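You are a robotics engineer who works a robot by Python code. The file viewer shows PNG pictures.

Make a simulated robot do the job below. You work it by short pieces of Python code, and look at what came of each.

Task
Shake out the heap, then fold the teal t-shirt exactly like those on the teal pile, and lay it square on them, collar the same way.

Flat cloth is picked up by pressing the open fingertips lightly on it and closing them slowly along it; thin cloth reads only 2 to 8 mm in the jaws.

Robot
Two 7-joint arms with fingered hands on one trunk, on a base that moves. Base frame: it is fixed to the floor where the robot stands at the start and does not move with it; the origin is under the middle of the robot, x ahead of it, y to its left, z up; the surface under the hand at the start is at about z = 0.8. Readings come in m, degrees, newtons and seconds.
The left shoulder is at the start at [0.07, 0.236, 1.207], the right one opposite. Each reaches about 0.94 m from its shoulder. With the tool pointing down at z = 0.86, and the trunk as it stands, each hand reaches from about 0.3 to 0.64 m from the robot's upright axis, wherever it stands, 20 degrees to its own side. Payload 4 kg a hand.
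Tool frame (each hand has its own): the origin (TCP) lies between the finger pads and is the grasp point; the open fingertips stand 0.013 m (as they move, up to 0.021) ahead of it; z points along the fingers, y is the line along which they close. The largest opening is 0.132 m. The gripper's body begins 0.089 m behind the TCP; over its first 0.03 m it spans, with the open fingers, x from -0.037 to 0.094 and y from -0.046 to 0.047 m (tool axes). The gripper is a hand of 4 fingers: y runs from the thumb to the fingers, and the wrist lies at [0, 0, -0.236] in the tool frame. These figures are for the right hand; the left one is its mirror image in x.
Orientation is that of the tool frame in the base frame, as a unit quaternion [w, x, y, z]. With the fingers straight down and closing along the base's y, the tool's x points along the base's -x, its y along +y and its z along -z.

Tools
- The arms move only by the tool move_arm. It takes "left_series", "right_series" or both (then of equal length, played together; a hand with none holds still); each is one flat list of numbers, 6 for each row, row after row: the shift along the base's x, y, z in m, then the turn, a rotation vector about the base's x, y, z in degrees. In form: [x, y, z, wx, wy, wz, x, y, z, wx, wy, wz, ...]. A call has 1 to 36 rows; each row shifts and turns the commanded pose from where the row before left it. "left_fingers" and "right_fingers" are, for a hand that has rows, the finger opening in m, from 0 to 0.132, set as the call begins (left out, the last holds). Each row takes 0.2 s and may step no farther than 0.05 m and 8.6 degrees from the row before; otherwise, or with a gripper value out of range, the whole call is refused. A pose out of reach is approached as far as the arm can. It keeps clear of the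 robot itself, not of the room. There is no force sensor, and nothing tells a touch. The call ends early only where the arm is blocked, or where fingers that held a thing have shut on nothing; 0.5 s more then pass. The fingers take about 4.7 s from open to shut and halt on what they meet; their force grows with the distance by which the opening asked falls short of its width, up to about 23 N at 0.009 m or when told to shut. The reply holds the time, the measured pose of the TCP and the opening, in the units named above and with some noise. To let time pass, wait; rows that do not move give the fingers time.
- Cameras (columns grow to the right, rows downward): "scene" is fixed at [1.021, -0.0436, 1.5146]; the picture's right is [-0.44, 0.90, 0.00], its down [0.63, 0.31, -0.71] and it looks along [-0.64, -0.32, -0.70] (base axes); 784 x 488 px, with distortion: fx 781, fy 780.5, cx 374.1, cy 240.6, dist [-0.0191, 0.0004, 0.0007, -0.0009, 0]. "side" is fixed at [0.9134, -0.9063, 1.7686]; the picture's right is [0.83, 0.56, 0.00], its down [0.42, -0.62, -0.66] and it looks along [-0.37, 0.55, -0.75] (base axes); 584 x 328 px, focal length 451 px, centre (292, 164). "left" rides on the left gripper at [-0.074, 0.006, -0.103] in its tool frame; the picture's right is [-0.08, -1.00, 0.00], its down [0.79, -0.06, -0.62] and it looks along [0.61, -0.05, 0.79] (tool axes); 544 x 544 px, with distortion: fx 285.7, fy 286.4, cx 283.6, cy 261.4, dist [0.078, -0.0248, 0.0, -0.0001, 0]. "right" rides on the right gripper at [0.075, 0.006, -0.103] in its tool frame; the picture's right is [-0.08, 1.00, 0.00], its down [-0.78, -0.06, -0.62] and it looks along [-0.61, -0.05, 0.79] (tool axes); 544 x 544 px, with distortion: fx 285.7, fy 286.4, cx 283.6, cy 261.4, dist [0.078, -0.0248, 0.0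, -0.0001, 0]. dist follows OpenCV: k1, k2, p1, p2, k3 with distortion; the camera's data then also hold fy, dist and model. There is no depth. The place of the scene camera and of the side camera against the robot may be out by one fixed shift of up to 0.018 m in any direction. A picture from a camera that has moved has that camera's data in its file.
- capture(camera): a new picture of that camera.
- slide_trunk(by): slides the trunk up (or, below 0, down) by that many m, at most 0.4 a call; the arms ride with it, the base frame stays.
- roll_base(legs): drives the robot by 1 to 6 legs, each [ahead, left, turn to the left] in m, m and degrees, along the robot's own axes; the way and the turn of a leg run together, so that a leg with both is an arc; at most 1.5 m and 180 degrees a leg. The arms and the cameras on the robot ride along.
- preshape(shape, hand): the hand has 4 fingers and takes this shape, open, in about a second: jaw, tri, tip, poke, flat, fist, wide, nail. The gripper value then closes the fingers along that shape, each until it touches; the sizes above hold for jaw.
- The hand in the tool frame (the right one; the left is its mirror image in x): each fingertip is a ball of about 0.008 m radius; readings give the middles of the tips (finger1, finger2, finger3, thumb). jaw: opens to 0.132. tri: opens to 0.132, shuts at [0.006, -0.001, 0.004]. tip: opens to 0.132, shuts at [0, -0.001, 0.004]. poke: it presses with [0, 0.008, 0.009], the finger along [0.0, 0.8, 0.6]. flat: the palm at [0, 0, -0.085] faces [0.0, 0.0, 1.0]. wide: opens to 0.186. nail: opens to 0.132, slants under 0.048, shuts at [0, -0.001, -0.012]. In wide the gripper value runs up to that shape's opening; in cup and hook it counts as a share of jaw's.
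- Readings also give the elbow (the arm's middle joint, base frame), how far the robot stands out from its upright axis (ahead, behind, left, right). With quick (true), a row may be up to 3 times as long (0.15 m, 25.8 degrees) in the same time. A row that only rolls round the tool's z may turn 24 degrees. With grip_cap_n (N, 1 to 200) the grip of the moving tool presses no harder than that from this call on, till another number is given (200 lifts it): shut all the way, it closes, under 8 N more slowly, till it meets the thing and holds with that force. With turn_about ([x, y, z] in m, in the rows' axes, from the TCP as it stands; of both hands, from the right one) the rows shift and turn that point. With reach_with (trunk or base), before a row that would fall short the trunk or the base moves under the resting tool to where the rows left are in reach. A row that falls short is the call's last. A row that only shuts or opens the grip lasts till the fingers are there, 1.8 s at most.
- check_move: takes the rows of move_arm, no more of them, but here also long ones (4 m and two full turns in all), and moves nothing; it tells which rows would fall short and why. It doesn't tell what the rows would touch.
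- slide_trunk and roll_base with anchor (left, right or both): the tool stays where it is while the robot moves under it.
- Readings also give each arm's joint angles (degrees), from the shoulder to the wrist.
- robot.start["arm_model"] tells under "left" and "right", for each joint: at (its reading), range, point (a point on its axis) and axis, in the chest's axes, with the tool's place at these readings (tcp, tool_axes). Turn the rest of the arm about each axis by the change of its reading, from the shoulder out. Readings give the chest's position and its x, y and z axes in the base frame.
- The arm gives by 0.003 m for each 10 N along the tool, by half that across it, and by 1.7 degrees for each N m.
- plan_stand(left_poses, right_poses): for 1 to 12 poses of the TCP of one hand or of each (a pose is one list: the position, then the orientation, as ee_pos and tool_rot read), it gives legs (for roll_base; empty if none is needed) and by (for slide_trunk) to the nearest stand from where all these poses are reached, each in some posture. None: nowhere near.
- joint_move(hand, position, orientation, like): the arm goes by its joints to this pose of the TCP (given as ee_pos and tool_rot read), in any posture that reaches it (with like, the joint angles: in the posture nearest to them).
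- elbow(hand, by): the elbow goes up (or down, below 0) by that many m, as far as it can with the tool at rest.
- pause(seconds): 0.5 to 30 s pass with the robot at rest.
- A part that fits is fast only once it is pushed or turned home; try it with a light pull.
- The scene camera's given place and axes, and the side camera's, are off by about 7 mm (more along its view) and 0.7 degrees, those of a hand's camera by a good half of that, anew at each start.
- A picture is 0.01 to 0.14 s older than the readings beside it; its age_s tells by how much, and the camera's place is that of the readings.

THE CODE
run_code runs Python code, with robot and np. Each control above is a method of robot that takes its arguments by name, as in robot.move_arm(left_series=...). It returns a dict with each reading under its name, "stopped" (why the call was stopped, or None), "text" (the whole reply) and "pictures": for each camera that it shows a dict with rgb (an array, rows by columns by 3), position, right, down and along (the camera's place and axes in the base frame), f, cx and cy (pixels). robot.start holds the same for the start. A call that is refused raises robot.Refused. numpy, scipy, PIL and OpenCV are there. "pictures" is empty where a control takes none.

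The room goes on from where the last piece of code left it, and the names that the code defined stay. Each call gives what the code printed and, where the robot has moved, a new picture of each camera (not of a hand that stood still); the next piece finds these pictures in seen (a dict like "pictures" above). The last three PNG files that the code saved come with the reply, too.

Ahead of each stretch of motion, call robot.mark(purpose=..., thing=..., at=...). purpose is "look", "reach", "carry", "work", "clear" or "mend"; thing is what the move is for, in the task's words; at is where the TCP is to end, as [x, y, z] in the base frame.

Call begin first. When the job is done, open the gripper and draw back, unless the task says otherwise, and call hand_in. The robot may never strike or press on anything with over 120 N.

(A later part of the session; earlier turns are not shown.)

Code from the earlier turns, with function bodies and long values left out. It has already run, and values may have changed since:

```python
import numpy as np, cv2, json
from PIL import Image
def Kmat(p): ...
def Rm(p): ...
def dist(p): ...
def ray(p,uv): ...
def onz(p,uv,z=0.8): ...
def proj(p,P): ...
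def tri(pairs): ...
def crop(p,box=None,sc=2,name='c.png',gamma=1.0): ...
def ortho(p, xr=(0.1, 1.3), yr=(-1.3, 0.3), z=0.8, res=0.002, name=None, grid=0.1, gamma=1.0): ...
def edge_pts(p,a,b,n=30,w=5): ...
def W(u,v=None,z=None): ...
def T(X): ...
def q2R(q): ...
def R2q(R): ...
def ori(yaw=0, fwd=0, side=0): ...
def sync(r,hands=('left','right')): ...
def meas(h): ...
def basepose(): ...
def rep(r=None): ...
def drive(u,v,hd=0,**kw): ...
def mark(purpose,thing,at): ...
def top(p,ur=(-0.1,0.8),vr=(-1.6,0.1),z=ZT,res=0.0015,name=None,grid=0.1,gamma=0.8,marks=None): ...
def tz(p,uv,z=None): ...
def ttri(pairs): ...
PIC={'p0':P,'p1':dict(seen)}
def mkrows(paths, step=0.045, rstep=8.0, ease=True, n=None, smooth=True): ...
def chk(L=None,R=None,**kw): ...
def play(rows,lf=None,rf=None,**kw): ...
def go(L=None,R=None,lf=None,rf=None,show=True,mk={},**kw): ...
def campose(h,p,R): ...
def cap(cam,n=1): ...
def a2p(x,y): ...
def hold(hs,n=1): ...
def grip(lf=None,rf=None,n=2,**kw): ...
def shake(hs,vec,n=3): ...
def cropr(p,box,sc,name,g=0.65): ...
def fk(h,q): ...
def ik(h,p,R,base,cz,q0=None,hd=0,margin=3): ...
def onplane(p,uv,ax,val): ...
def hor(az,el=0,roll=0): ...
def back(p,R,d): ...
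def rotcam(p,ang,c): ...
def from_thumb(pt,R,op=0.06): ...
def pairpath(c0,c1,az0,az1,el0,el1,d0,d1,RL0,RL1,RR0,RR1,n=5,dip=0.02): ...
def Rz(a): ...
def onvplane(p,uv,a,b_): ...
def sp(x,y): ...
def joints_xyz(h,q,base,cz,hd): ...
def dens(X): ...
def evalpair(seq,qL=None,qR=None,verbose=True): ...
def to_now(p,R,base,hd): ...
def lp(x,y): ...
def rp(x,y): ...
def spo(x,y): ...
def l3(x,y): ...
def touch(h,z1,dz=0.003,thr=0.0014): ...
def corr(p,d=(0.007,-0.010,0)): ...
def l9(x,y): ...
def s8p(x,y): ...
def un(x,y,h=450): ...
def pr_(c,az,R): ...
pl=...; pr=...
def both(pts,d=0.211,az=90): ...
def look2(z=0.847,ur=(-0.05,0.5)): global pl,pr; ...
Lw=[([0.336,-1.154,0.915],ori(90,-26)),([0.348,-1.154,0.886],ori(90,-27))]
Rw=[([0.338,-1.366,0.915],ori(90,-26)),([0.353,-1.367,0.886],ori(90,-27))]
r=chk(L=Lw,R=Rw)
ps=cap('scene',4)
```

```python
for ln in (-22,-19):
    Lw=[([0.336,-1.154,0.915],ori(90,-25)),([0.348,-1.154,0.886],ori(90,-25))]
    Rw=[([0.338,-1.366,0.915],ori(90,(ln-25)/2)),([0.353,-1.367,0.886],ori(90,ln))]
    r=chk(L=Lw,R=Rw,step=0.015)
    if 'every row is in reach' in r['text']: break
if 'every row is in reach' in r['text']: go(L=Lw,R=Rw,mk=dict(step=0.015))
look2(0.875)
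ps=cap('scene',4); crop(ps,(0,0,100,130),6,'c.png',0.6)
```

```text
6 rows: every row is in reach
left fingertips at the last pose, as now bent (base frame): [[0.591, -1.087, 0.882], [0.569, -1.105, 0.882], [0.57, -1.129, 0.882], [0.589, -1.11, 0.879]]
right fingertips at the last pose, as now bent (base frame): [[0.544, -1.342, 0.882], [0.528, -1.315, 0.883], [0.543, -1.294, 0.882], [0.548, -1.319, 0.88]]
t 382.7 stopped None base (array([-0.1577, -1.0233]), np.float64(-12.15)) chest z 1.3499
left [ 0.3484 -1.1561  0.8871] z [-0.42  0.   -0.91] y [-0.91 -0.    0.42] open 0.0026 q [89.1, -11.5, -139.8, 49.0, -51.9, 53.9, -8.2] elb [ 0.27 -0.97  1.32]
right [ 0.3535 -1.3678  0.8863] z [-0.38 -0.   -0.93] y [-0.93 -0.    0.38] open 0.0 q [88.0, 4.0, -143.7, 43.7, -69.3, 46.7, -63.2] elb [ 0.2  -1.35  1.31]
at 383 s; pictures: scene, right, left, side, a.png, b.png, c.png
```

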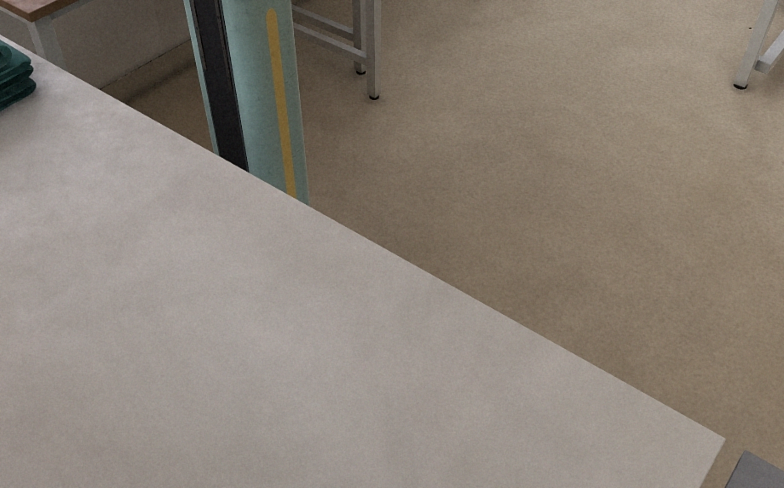

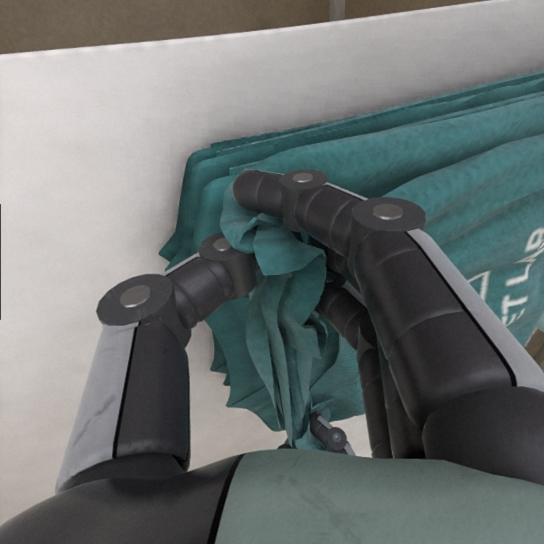

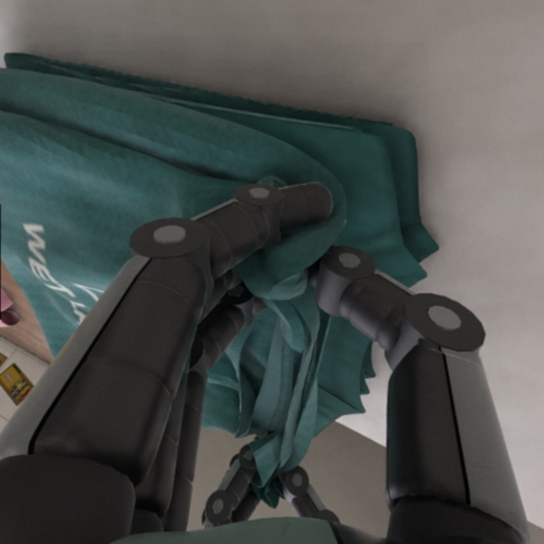

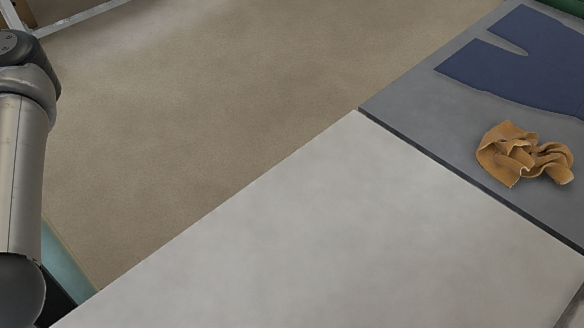

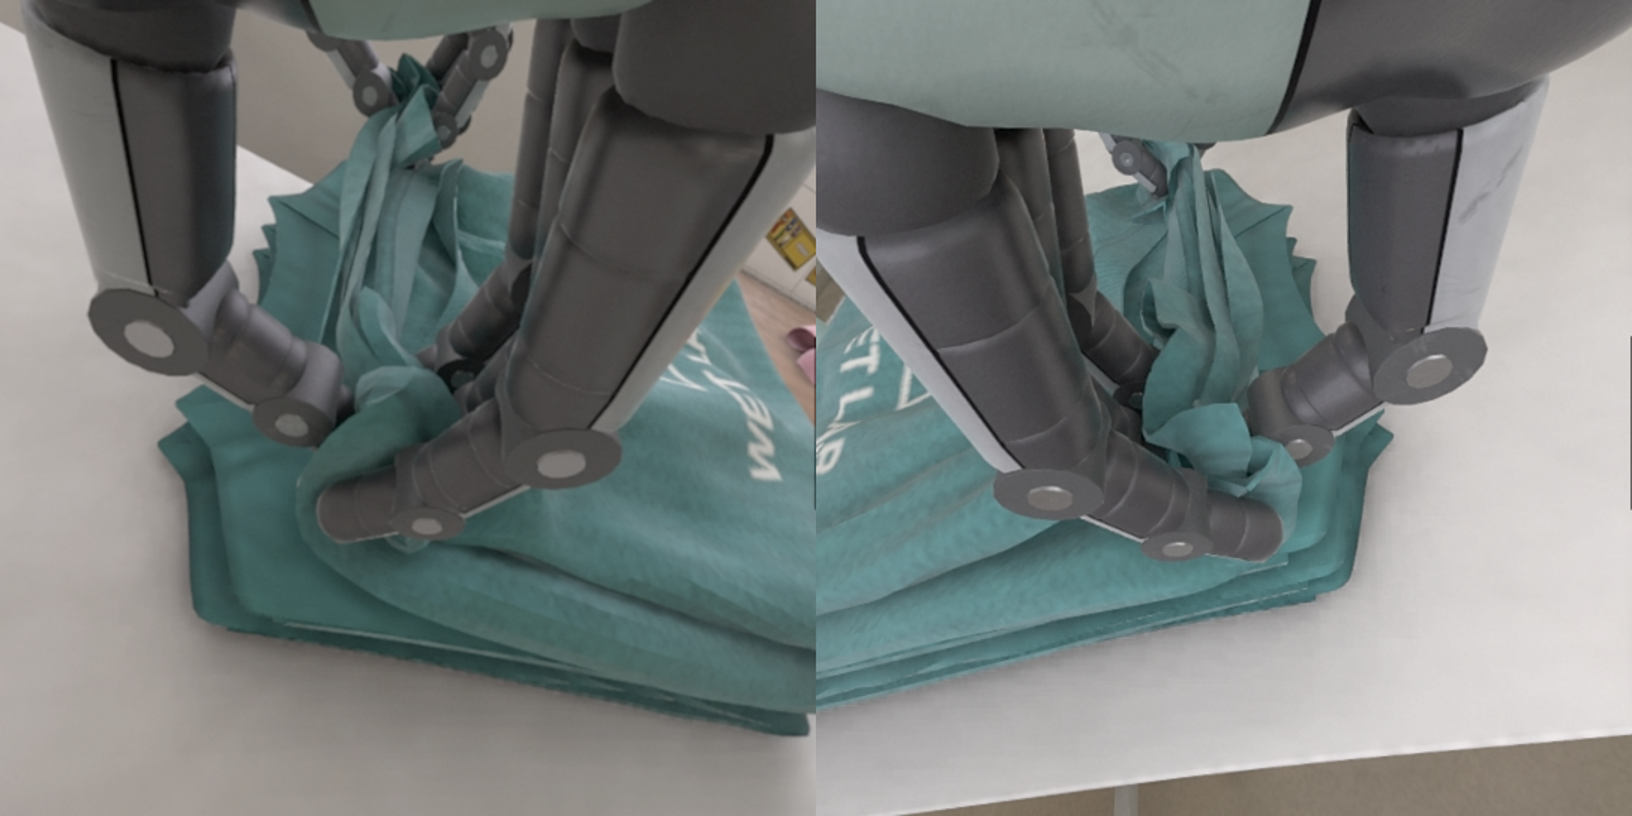

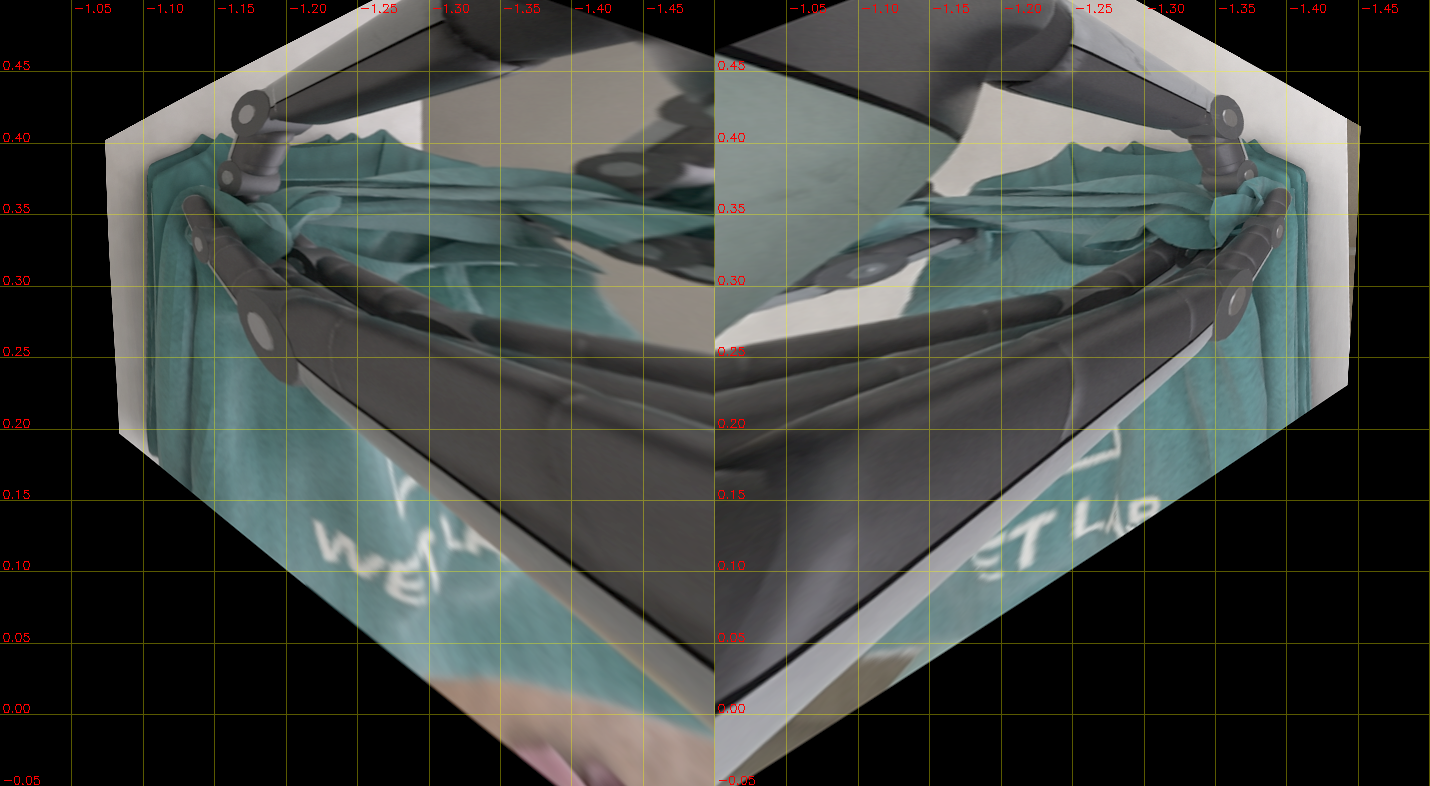

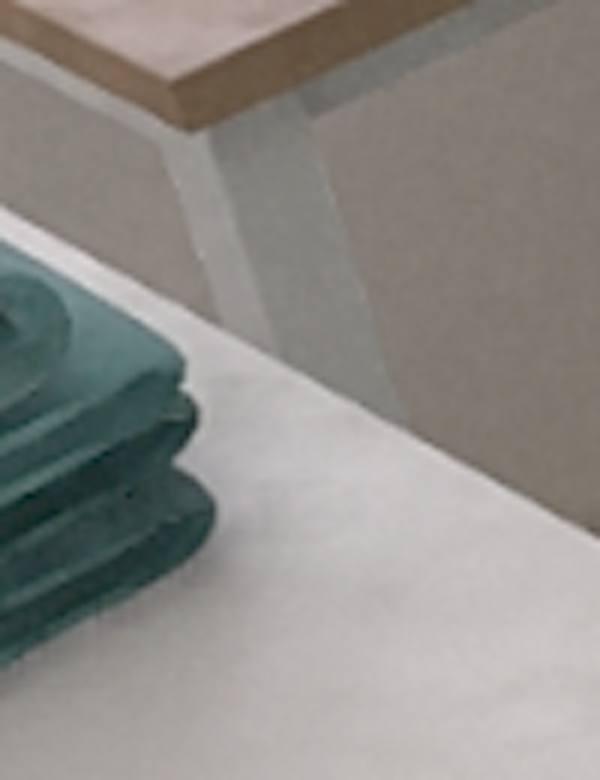

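```python
mark('carry','folded teal t-shirt',[0.328,-1.154,0.882])
go(L=[([0.328,-1.153,0.882],ori(90,-27))],R=[([0.335,-1.367,0.882],ori(90,-25))],mk=dict(step=0.007))
look2(0.878)
ps=cap('scene',4); crop(ps,(0,0,100,130),6,'c.png',0.6)
```

```text
left off by [ 0.0038 -0.0031  0.0017]
right off by [ 0.0039 -0.0008  0.0017]
t 383.9 stopped None base (array([-0.1576, -1.0233]), np.float64(-12.15)) chest z 1.35
left [ 0.3318 -1.1561  0.8837] z [-0.45 -0.   -0.89] y [-0.89 -0.    0.45] open 0.0026 q [88.9, -9.9, -137.3, 52.4, -52.4, 51.8, -7.3] elb [ 0.27 -0.96  1.32]
right [ 0.3389 -1.3678  0.8837] z [-0.42 -0.   -0.91] y [-0.91 -0.    0.42] open 0.0 q [87.6, 3.7, -144.9, 44.2, -70.6, 48.4, -63.9] elb [ 0.2  -1.35  1.31]
at 384 s; pictures: scene, right, left, side, a.png, b.png, c.png
```

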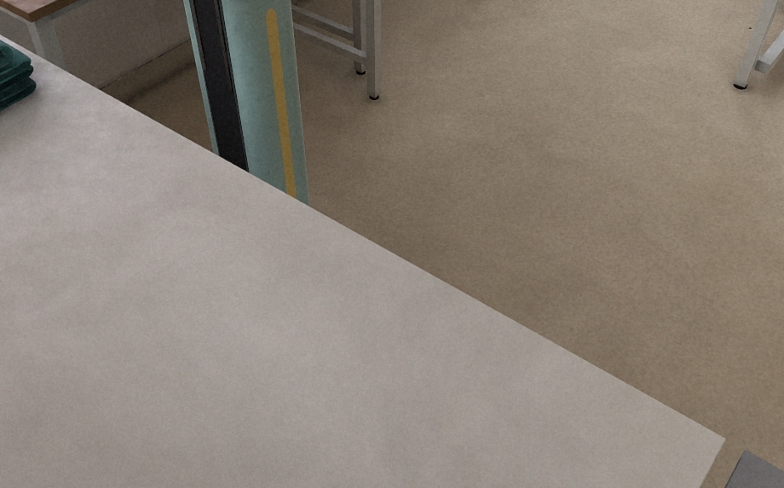

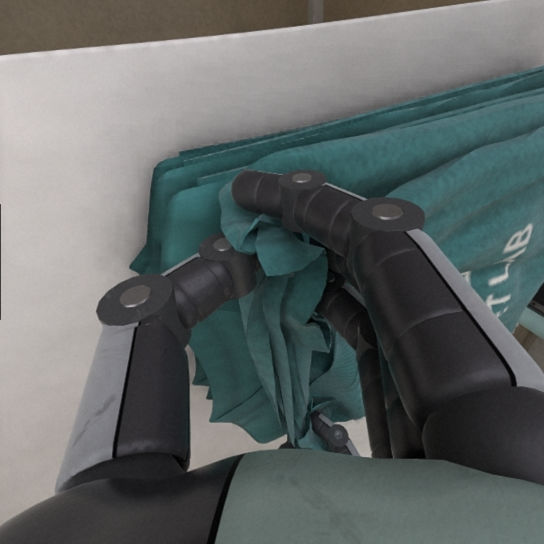

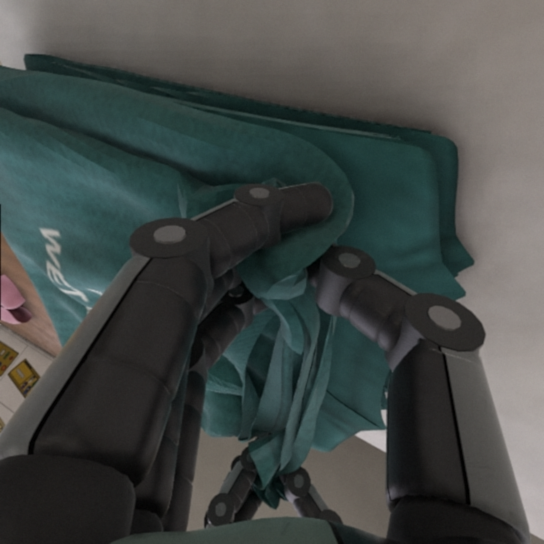

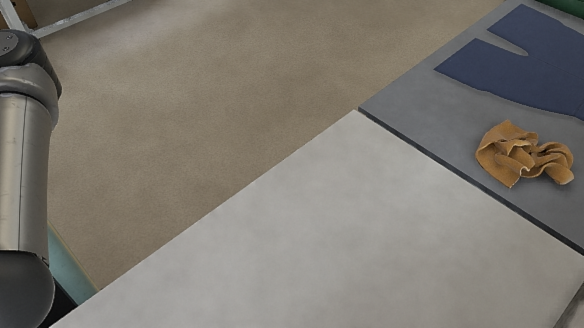

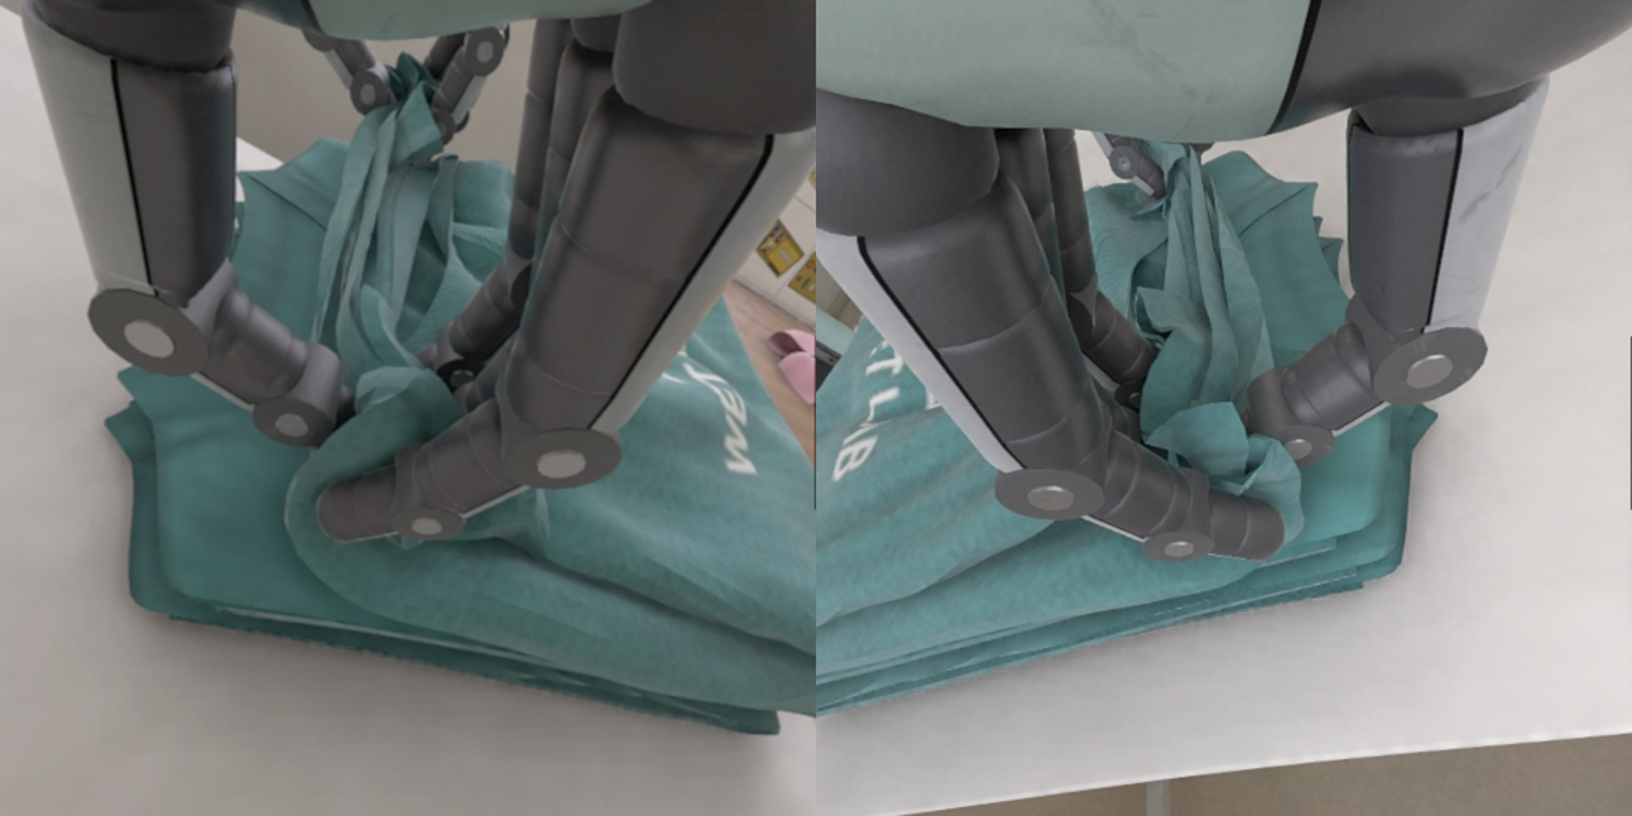

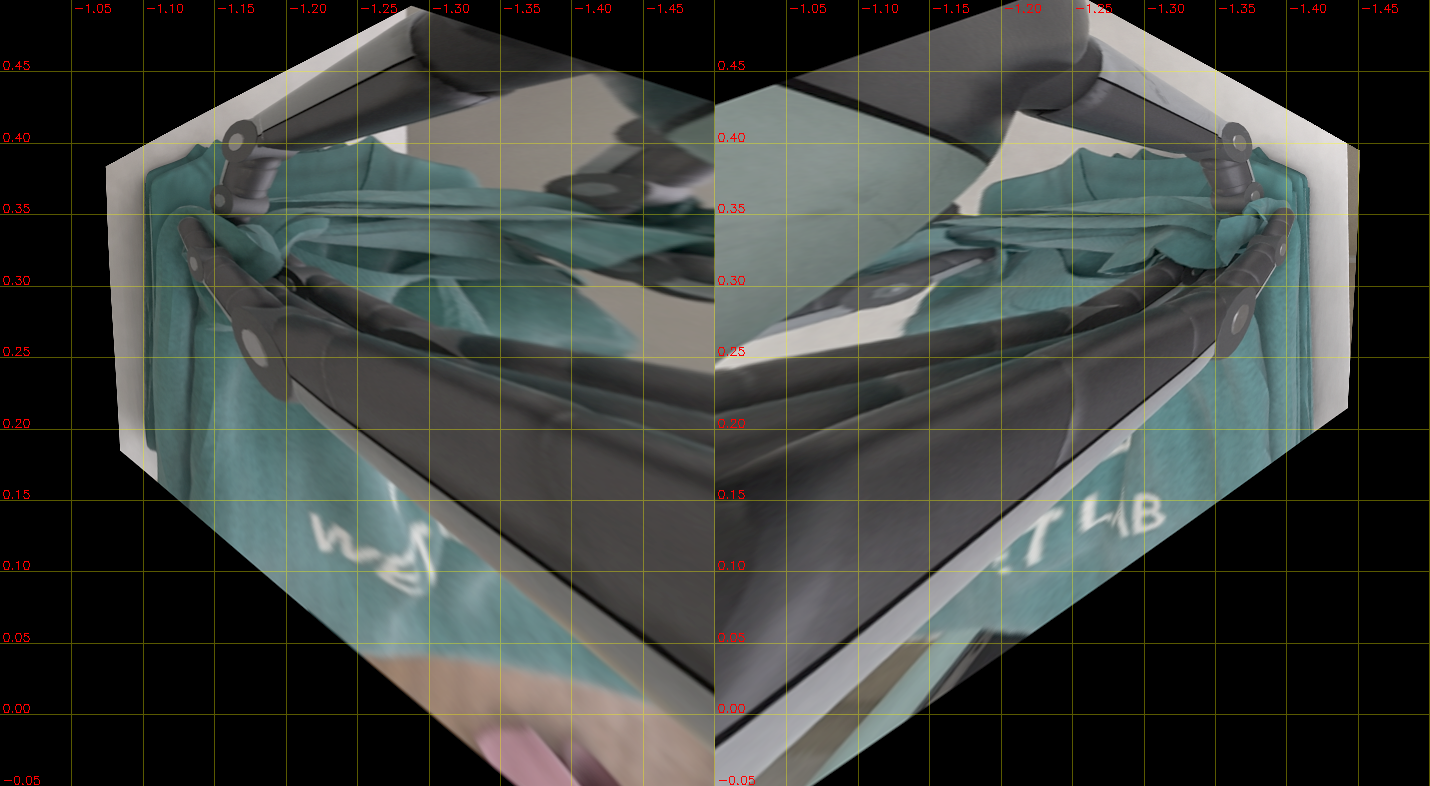

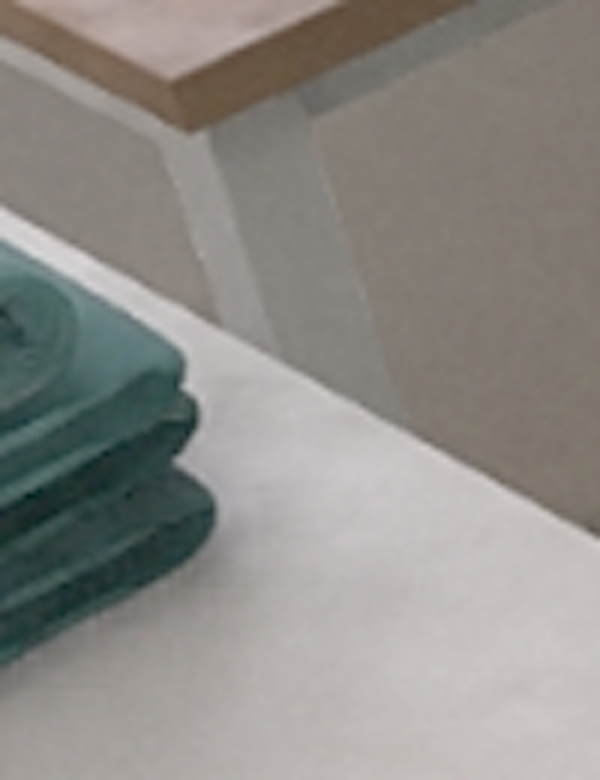

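```python
Lw=[([0.365,-1.153,0.886],ori(90,-12))]; Rw=[([0.37,-1.368,0.886],ori(90,-11))]
L2=[([0.395,-1.148,0.888],ori(90,-2)),([0.425,-1.145,0.892],ori(90,5)),([0.425,-1.143,0.93],ori(90,3))]
R2=[([0.398,-1.373,0.888],ori(90,-2)),([0.428,-1.376,0.892],ori(90,5)),([0.425,-1.378,0.93],ori(90,3))]
r=chk(L=Lw+L2,R=Rw+R2,step=0.015)
mark('clear','folded teal t-shirt',[0.425,-1.143,0.93])
if 'every row is in reach' in r['text']:
    go(L=Lw,R=Rw,lf=0.05,rf=0.05,mk=dict(n=9),show=False)
    look2(0.878); 
    import shutil; shutil.copy('a.png','c.png')
    go(L=L2,R=R2,mk=dict(step=0.015))
    look2(0.872)
```

```text
12 rows: every row is in reach
left fingertips at the last pose, as now bent (base frame): [[0.67, -1.092, 0.93], [0.649, -1.111, 0.922], [0.65, -1.135, 0.925], [0.668, -1.115, 0.929]]
right fingertips at the last pose, as now bent (base frame): [[0.613, -1.367, 0.93], [0.599, -1.341, 0.922], [0.612, -1.32, 0.926], [0.618, -1.345, 0.928]]
t 389.6 stopped None base (array([-0.1577, -1.0233]), np.float64(-12.15)) chest z 1.3493
left [ 0.4248 -1.1426  0.9292] z [ 0.06  0.   -1.  ] y [-1.    0.   -0.06] open 0.0503 q [96.8, 0.0, -124.8, 71.0, -58.5, 13.6, -4.0] elb [ 0.29 -0.91  1.37]
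right [ 0.4246 -1.3781  0.93  ] z [ 0.05  0.   -1.  ] y [-1.   -0.   -0.05] open 0.0503 q [95.1, 24.2, -122.4, 69.8, -60.1, 12.5, -54.0] elb [ 0.15 -1.46  1.36]
at 390 s; pictures: scene, right, left, side, c.png, a.png, b.png
```

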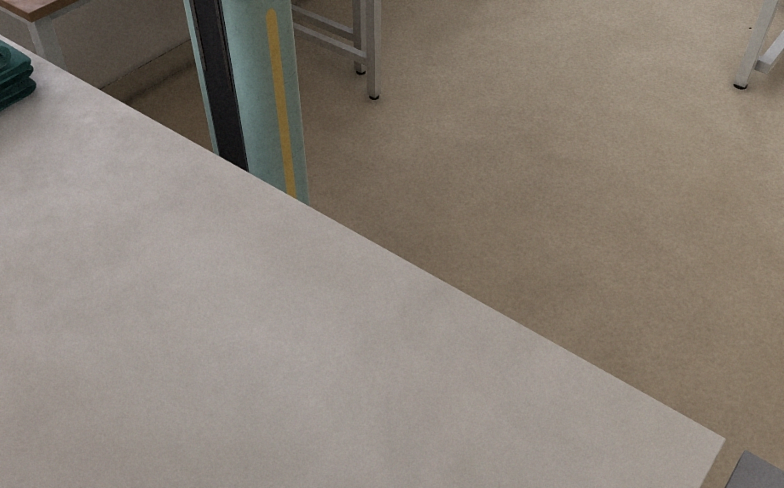

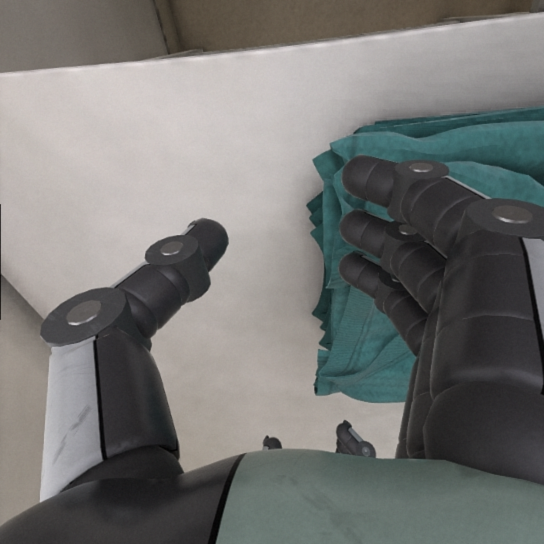

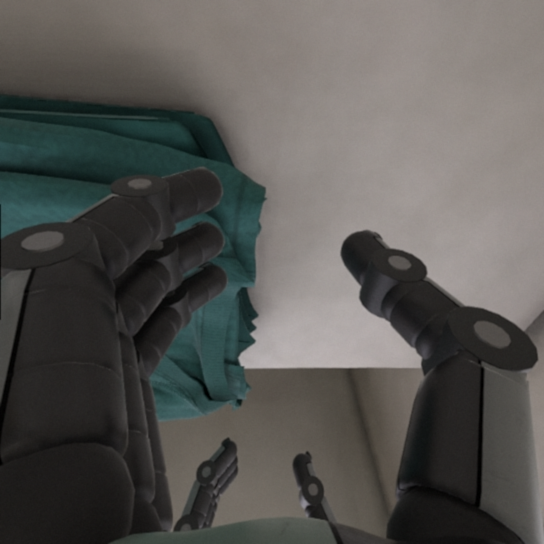

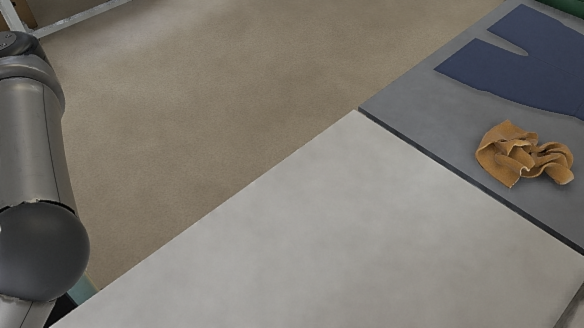

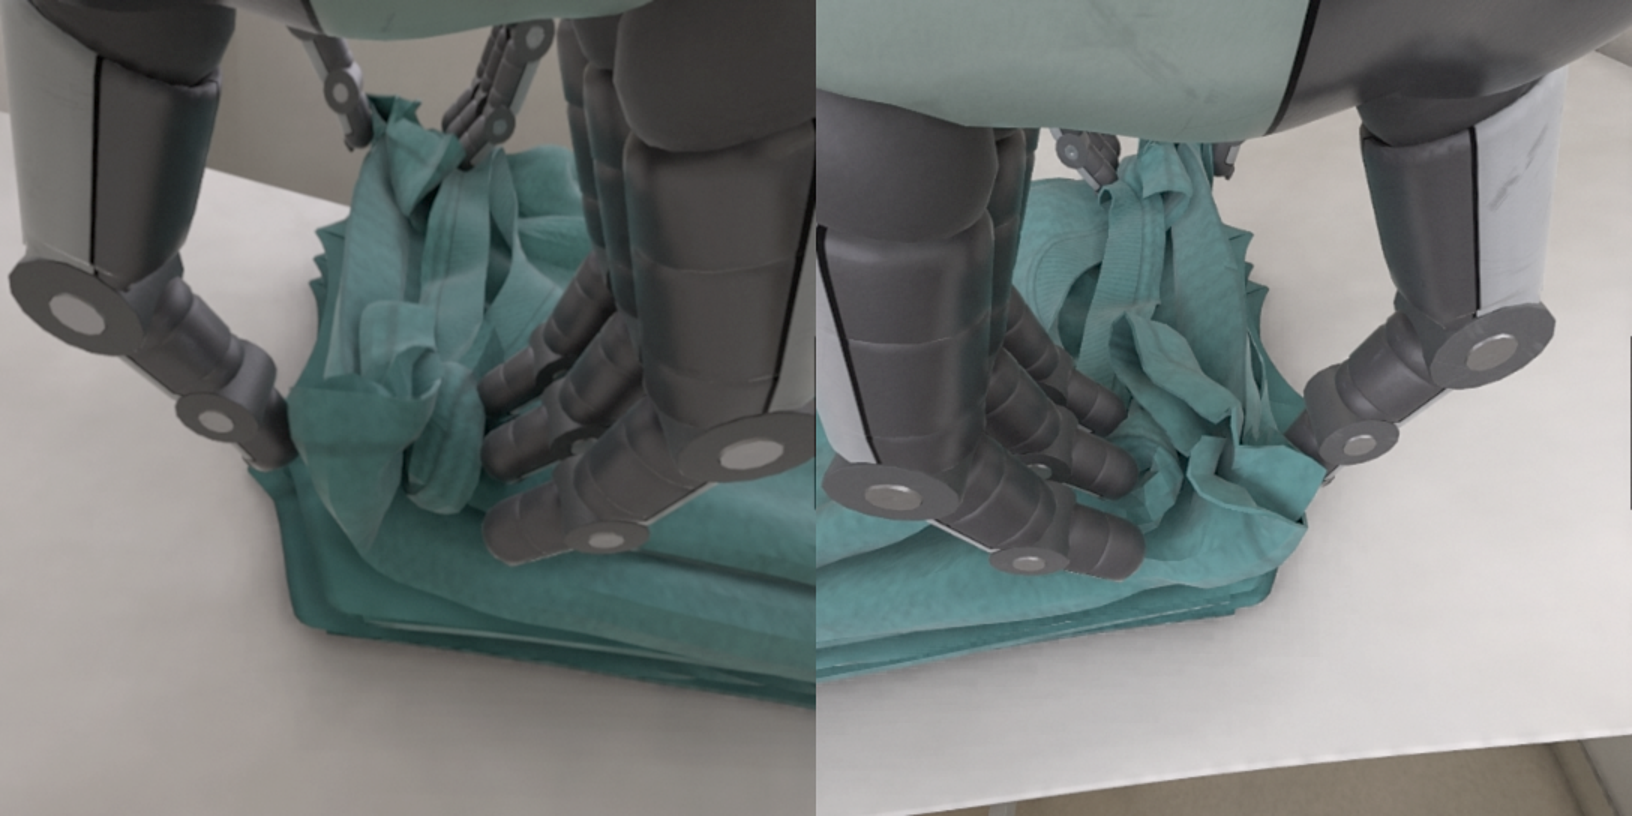

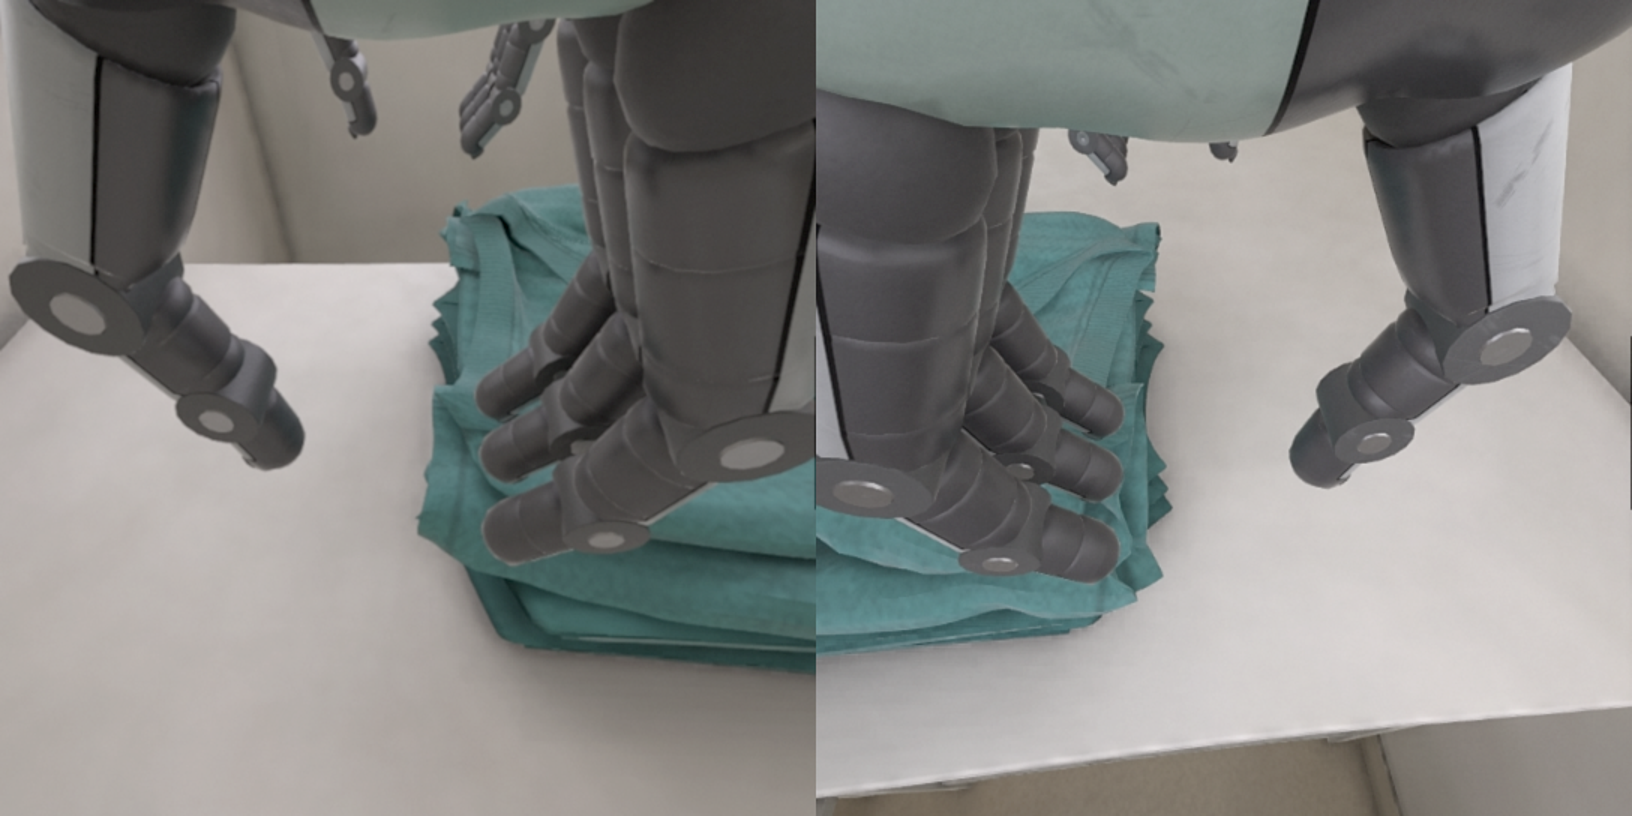

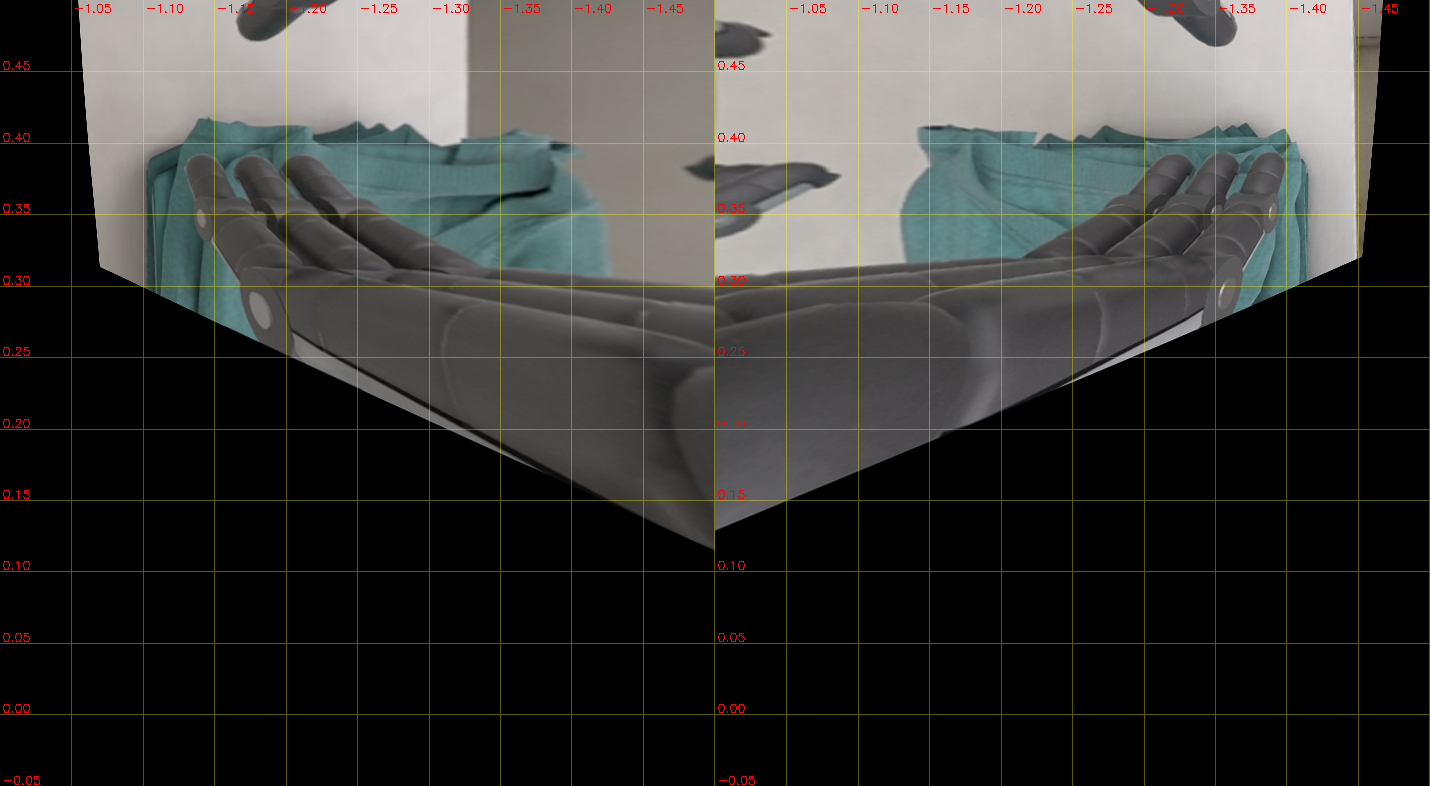

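```python
mark('clear','folded teal t-shirt',[0.25,-1.17,1.12])
Lw=[([0.39,-1.148,1.02],ori(90,2)),([0.25,-1.17,1.12],ori(90,0))]
Rw=[([0.39,-1.378,1.02],ori(90,2)),([0.25,-1.38,1.12],ori(90,0))]
r=chk(L=Lw,R=Rw)
if 'every row is in reach' in r['text']: go(L=Lw,R=Rw,lf=0.132,rf=0.132,mk=dict(n=12))
pl=cap('left',5); pr=cap('right',5); ps=cap('scene',4)
PIC['fin1']={'left':pl,'right':pr,'scene':ps}
c=top(pl,ur=(0.0,0.48),vr=(-1.47,-1.05),z=0.872,res=0.0005,grid=0.05,gamma=0.7)
d_=top(pr,ur=(0.0,0.48),vr=(-1.47,-1.05),z=0.872,res=0.0005,grid=0.05,gamma=0.7)
Image.fromarray(np.hstack([c,d_])).save('b.png')
crop(ps,(0,0,100,130),6,'c.png',0.6)
```

```text
7 rows: every row is in reach
left fingertips at the last pose, as now bent (base frame): [[0.452, -1.074, 1.114], [0.446, -1.096, 1.114], [0.442, -1.119, 1.114], [0.514, -1.11, 1.115]]
right fingertips at the last pose, as now bent (base frame): [[0.399, -1.325, 1.114], [0.404, -1.302, 1.114], [0.409, -1.28, 1.114], [0.47, -1.316, 1.116]]
t 392.6 stopped None base (array([-0.1577, -1.0233]), np.float64(-12.15)) chest z 1.35
left [ 0.2506 -1.1703  1.1193] z [-0.    0.01 -1.  ] y [-1.  0.  0.] open 0.1317 q [118.3, 2.8, -105.8, 104.2, -69.3, 24.0, 23.9] elb [ 0.26 -0.89  1.51]
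right [ 0.2506 -1.3813  1.1186] z [ 0. -0. -1.] y [-1.  0. -0.] open 0.1317 q [127.0, 46.9, -123.2, 117.2, -74.6, 19.0, -36.5] elb [ 0.02 -1.55  1.49]
at 393 s; pictures: scene, right, left, side, b.png, c.png
```

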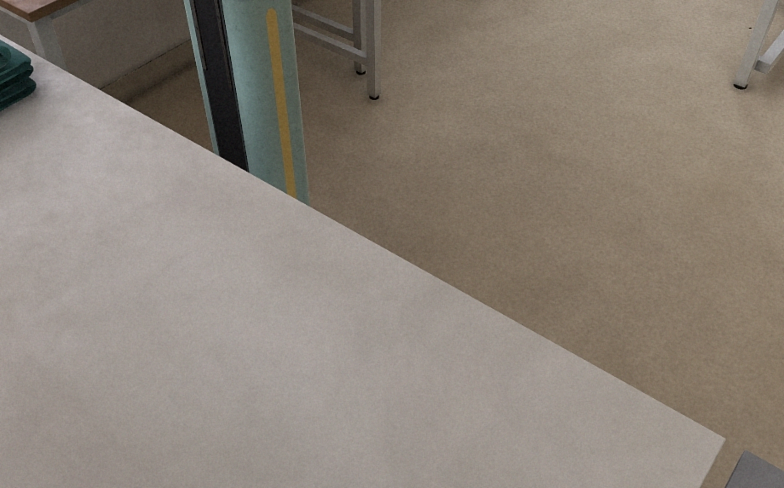

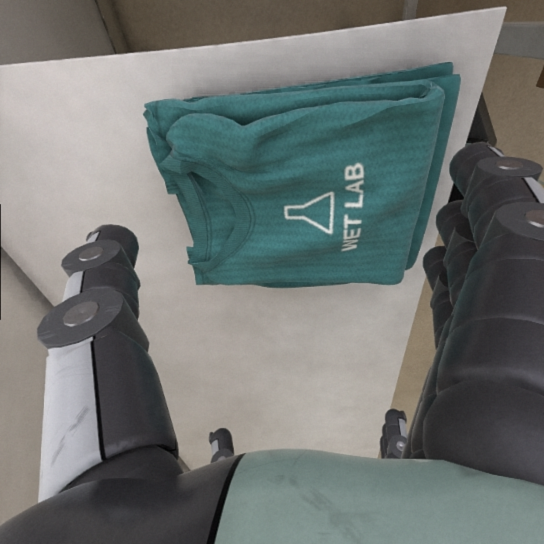

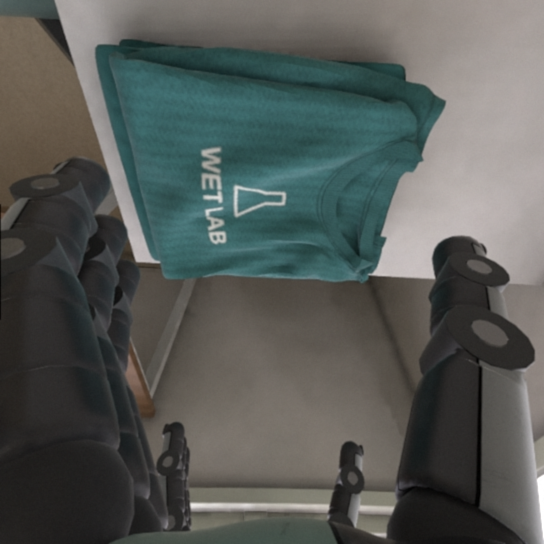

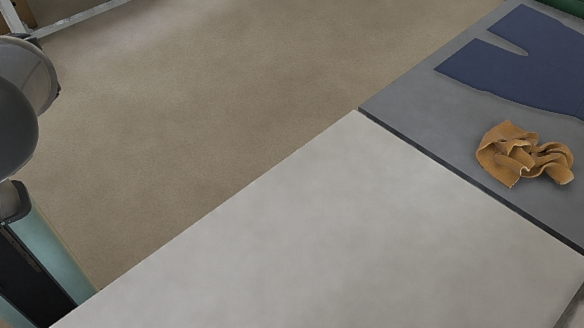

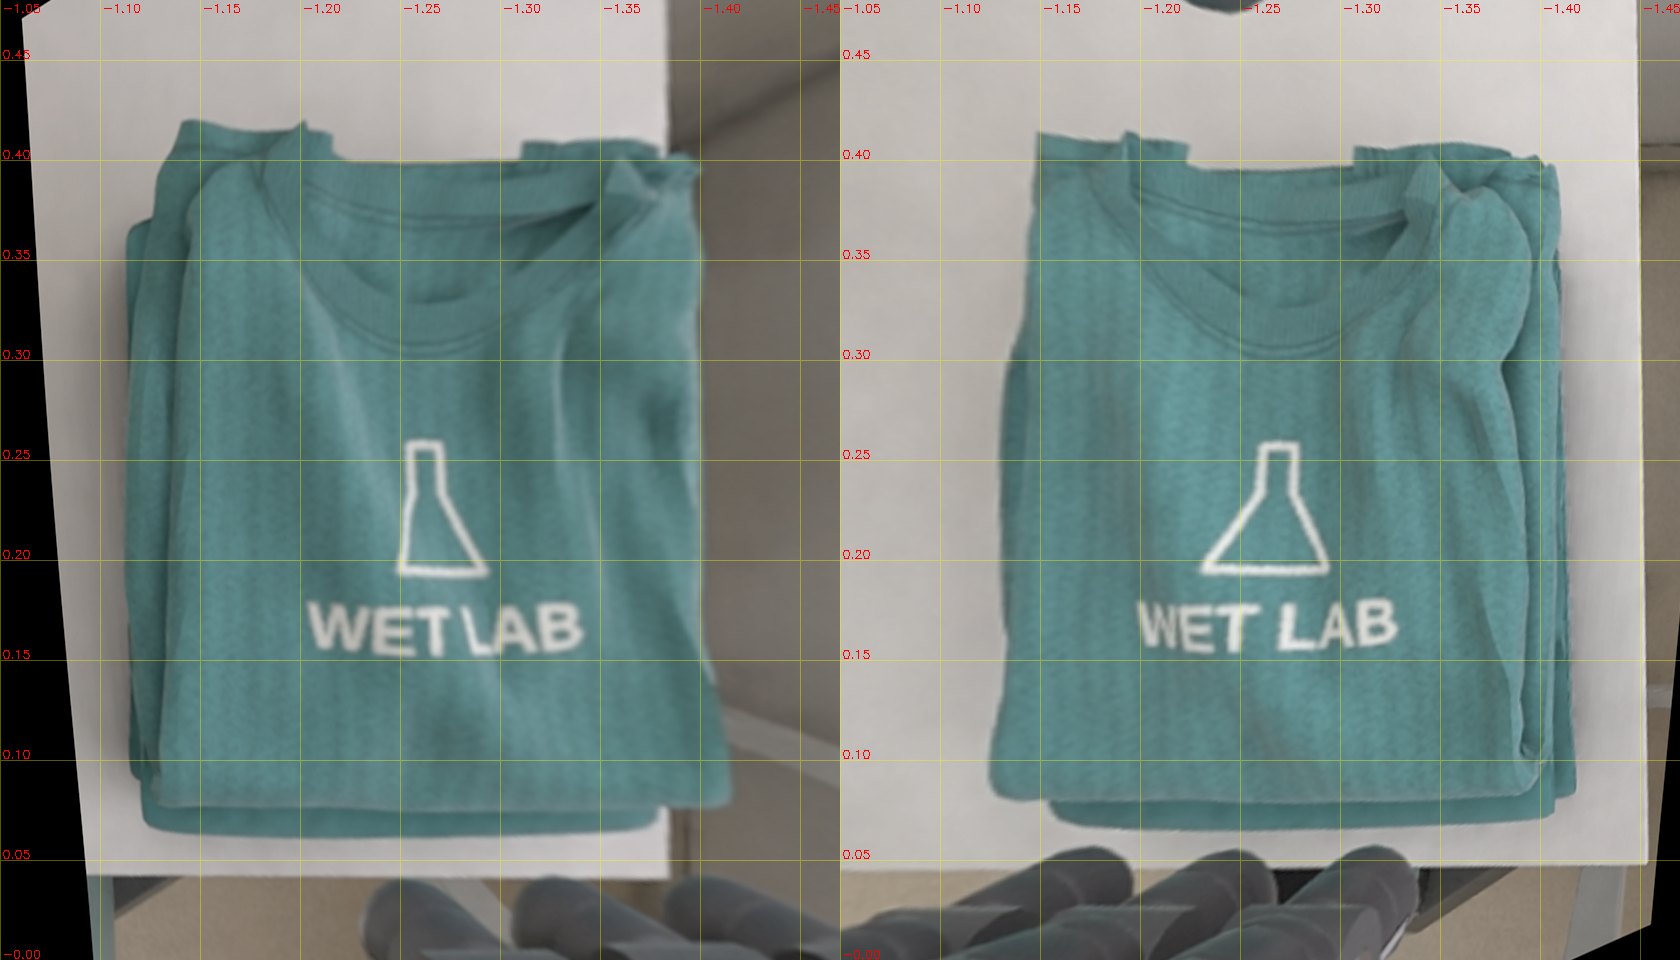

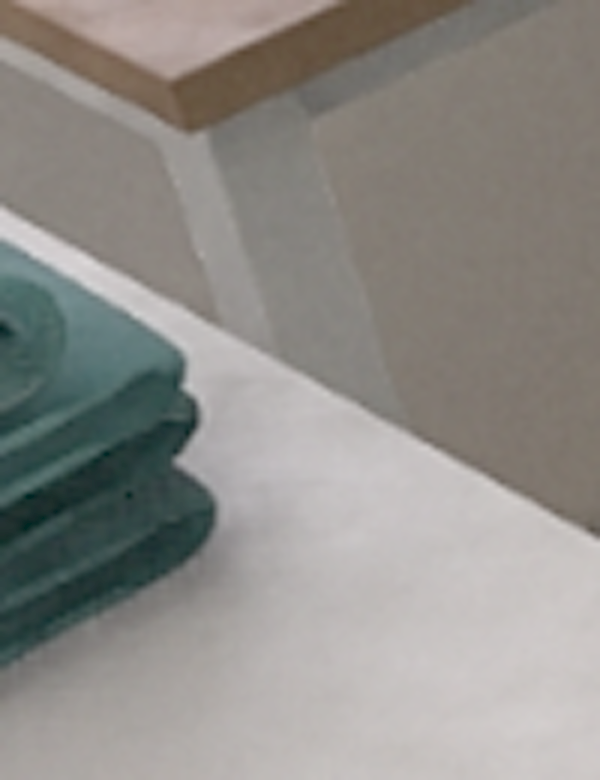

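```python
def fromtop(p,x,y,ur=(0.0,0.48),vr=(-1.47,-1.05),z=0.872,res=0.0005):
    return tuple(proj(p,W(np.array([[ur[1]-y*res,vr[1]-x*res,z]])))[0])
F={'flask TL':((407,443),(1260,444)),'flask BL':((399,572),(1202,571)),'flask BR':((487,576),(1327,571)),'W':((309,603),(1137,602)),'B':((580,640),(1396,635)),
 'hem L corner':((183,121),(1038,133)),'neck L':((304,121),(1126,131)),'flap L':((332,133),(1188,143)),'flap R':((522,142),(1354,146)),'neck R':((622,157),(1432,156)),
 'fold R':((728,803),(1530,790)),'fold L':((163,803),(995,795)),'neckline':((425,303),(1270,308))}
for k,(a,b) in F.items(): print(k,ttri([(pl,fromtop(pl,*a)),(pr,fromtop(pr,b[0]-840,b[1]))]))
cropr(pl,(290,50,470,300),5,'a.png',0.6); crop(pr,(120,80,300,300),5,'b.png',0.6)
```

```text
flask TL (array([ 0.2585, -1.2564,  0.8655]), array([0.0002, 0.0002]))
flask BL (array([ 0.1967, -1.242 ,  0.8891]), array([0.0002, 0.0002]))
flask BR (array([ 0.1933, -1.2934,  0.872 ]), array([0.0013, 0.0013]))
W (array([ 0.1798, -1.2027,  0.8777]), array([0.0002, 0.0002]))
B (array([ 0.1639, -1.332 ,  0.8832]), array([0.0012, 0.0012]))
hem L corner (array([ 0.4197, -1.1422,  0.8655]), array([0.0027, 0.0027]))
neck L (array([ 0.4126, -1.199 ,  0.881 ]), array([0.0022, 0.0022]))
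flap L (array([ 0.4146, -1.2183,  0.8644]), array([0.0023, 0.0023]))
flap R (array([ 0.4062, -1.3085,  0.8758]), array([0.0009, 0.0009]))
neck R (array([ 0.3954, -1.3505,  0.886 ]), array([0.0002, 0.0002]))
fold R (array([ 0.0896, -1.3977,  0.8889]), array([0.0028, 0.0028]))
fold L (array([ 0.0826, -1.131 ,  0.8765]), array([0.0018, 0.0018]))
neckline (array([ 0.3278, -1.2635,  0.8696]), array([0.0012, 0.0012]))
at 393 s; pictures: a.png, b.png
```

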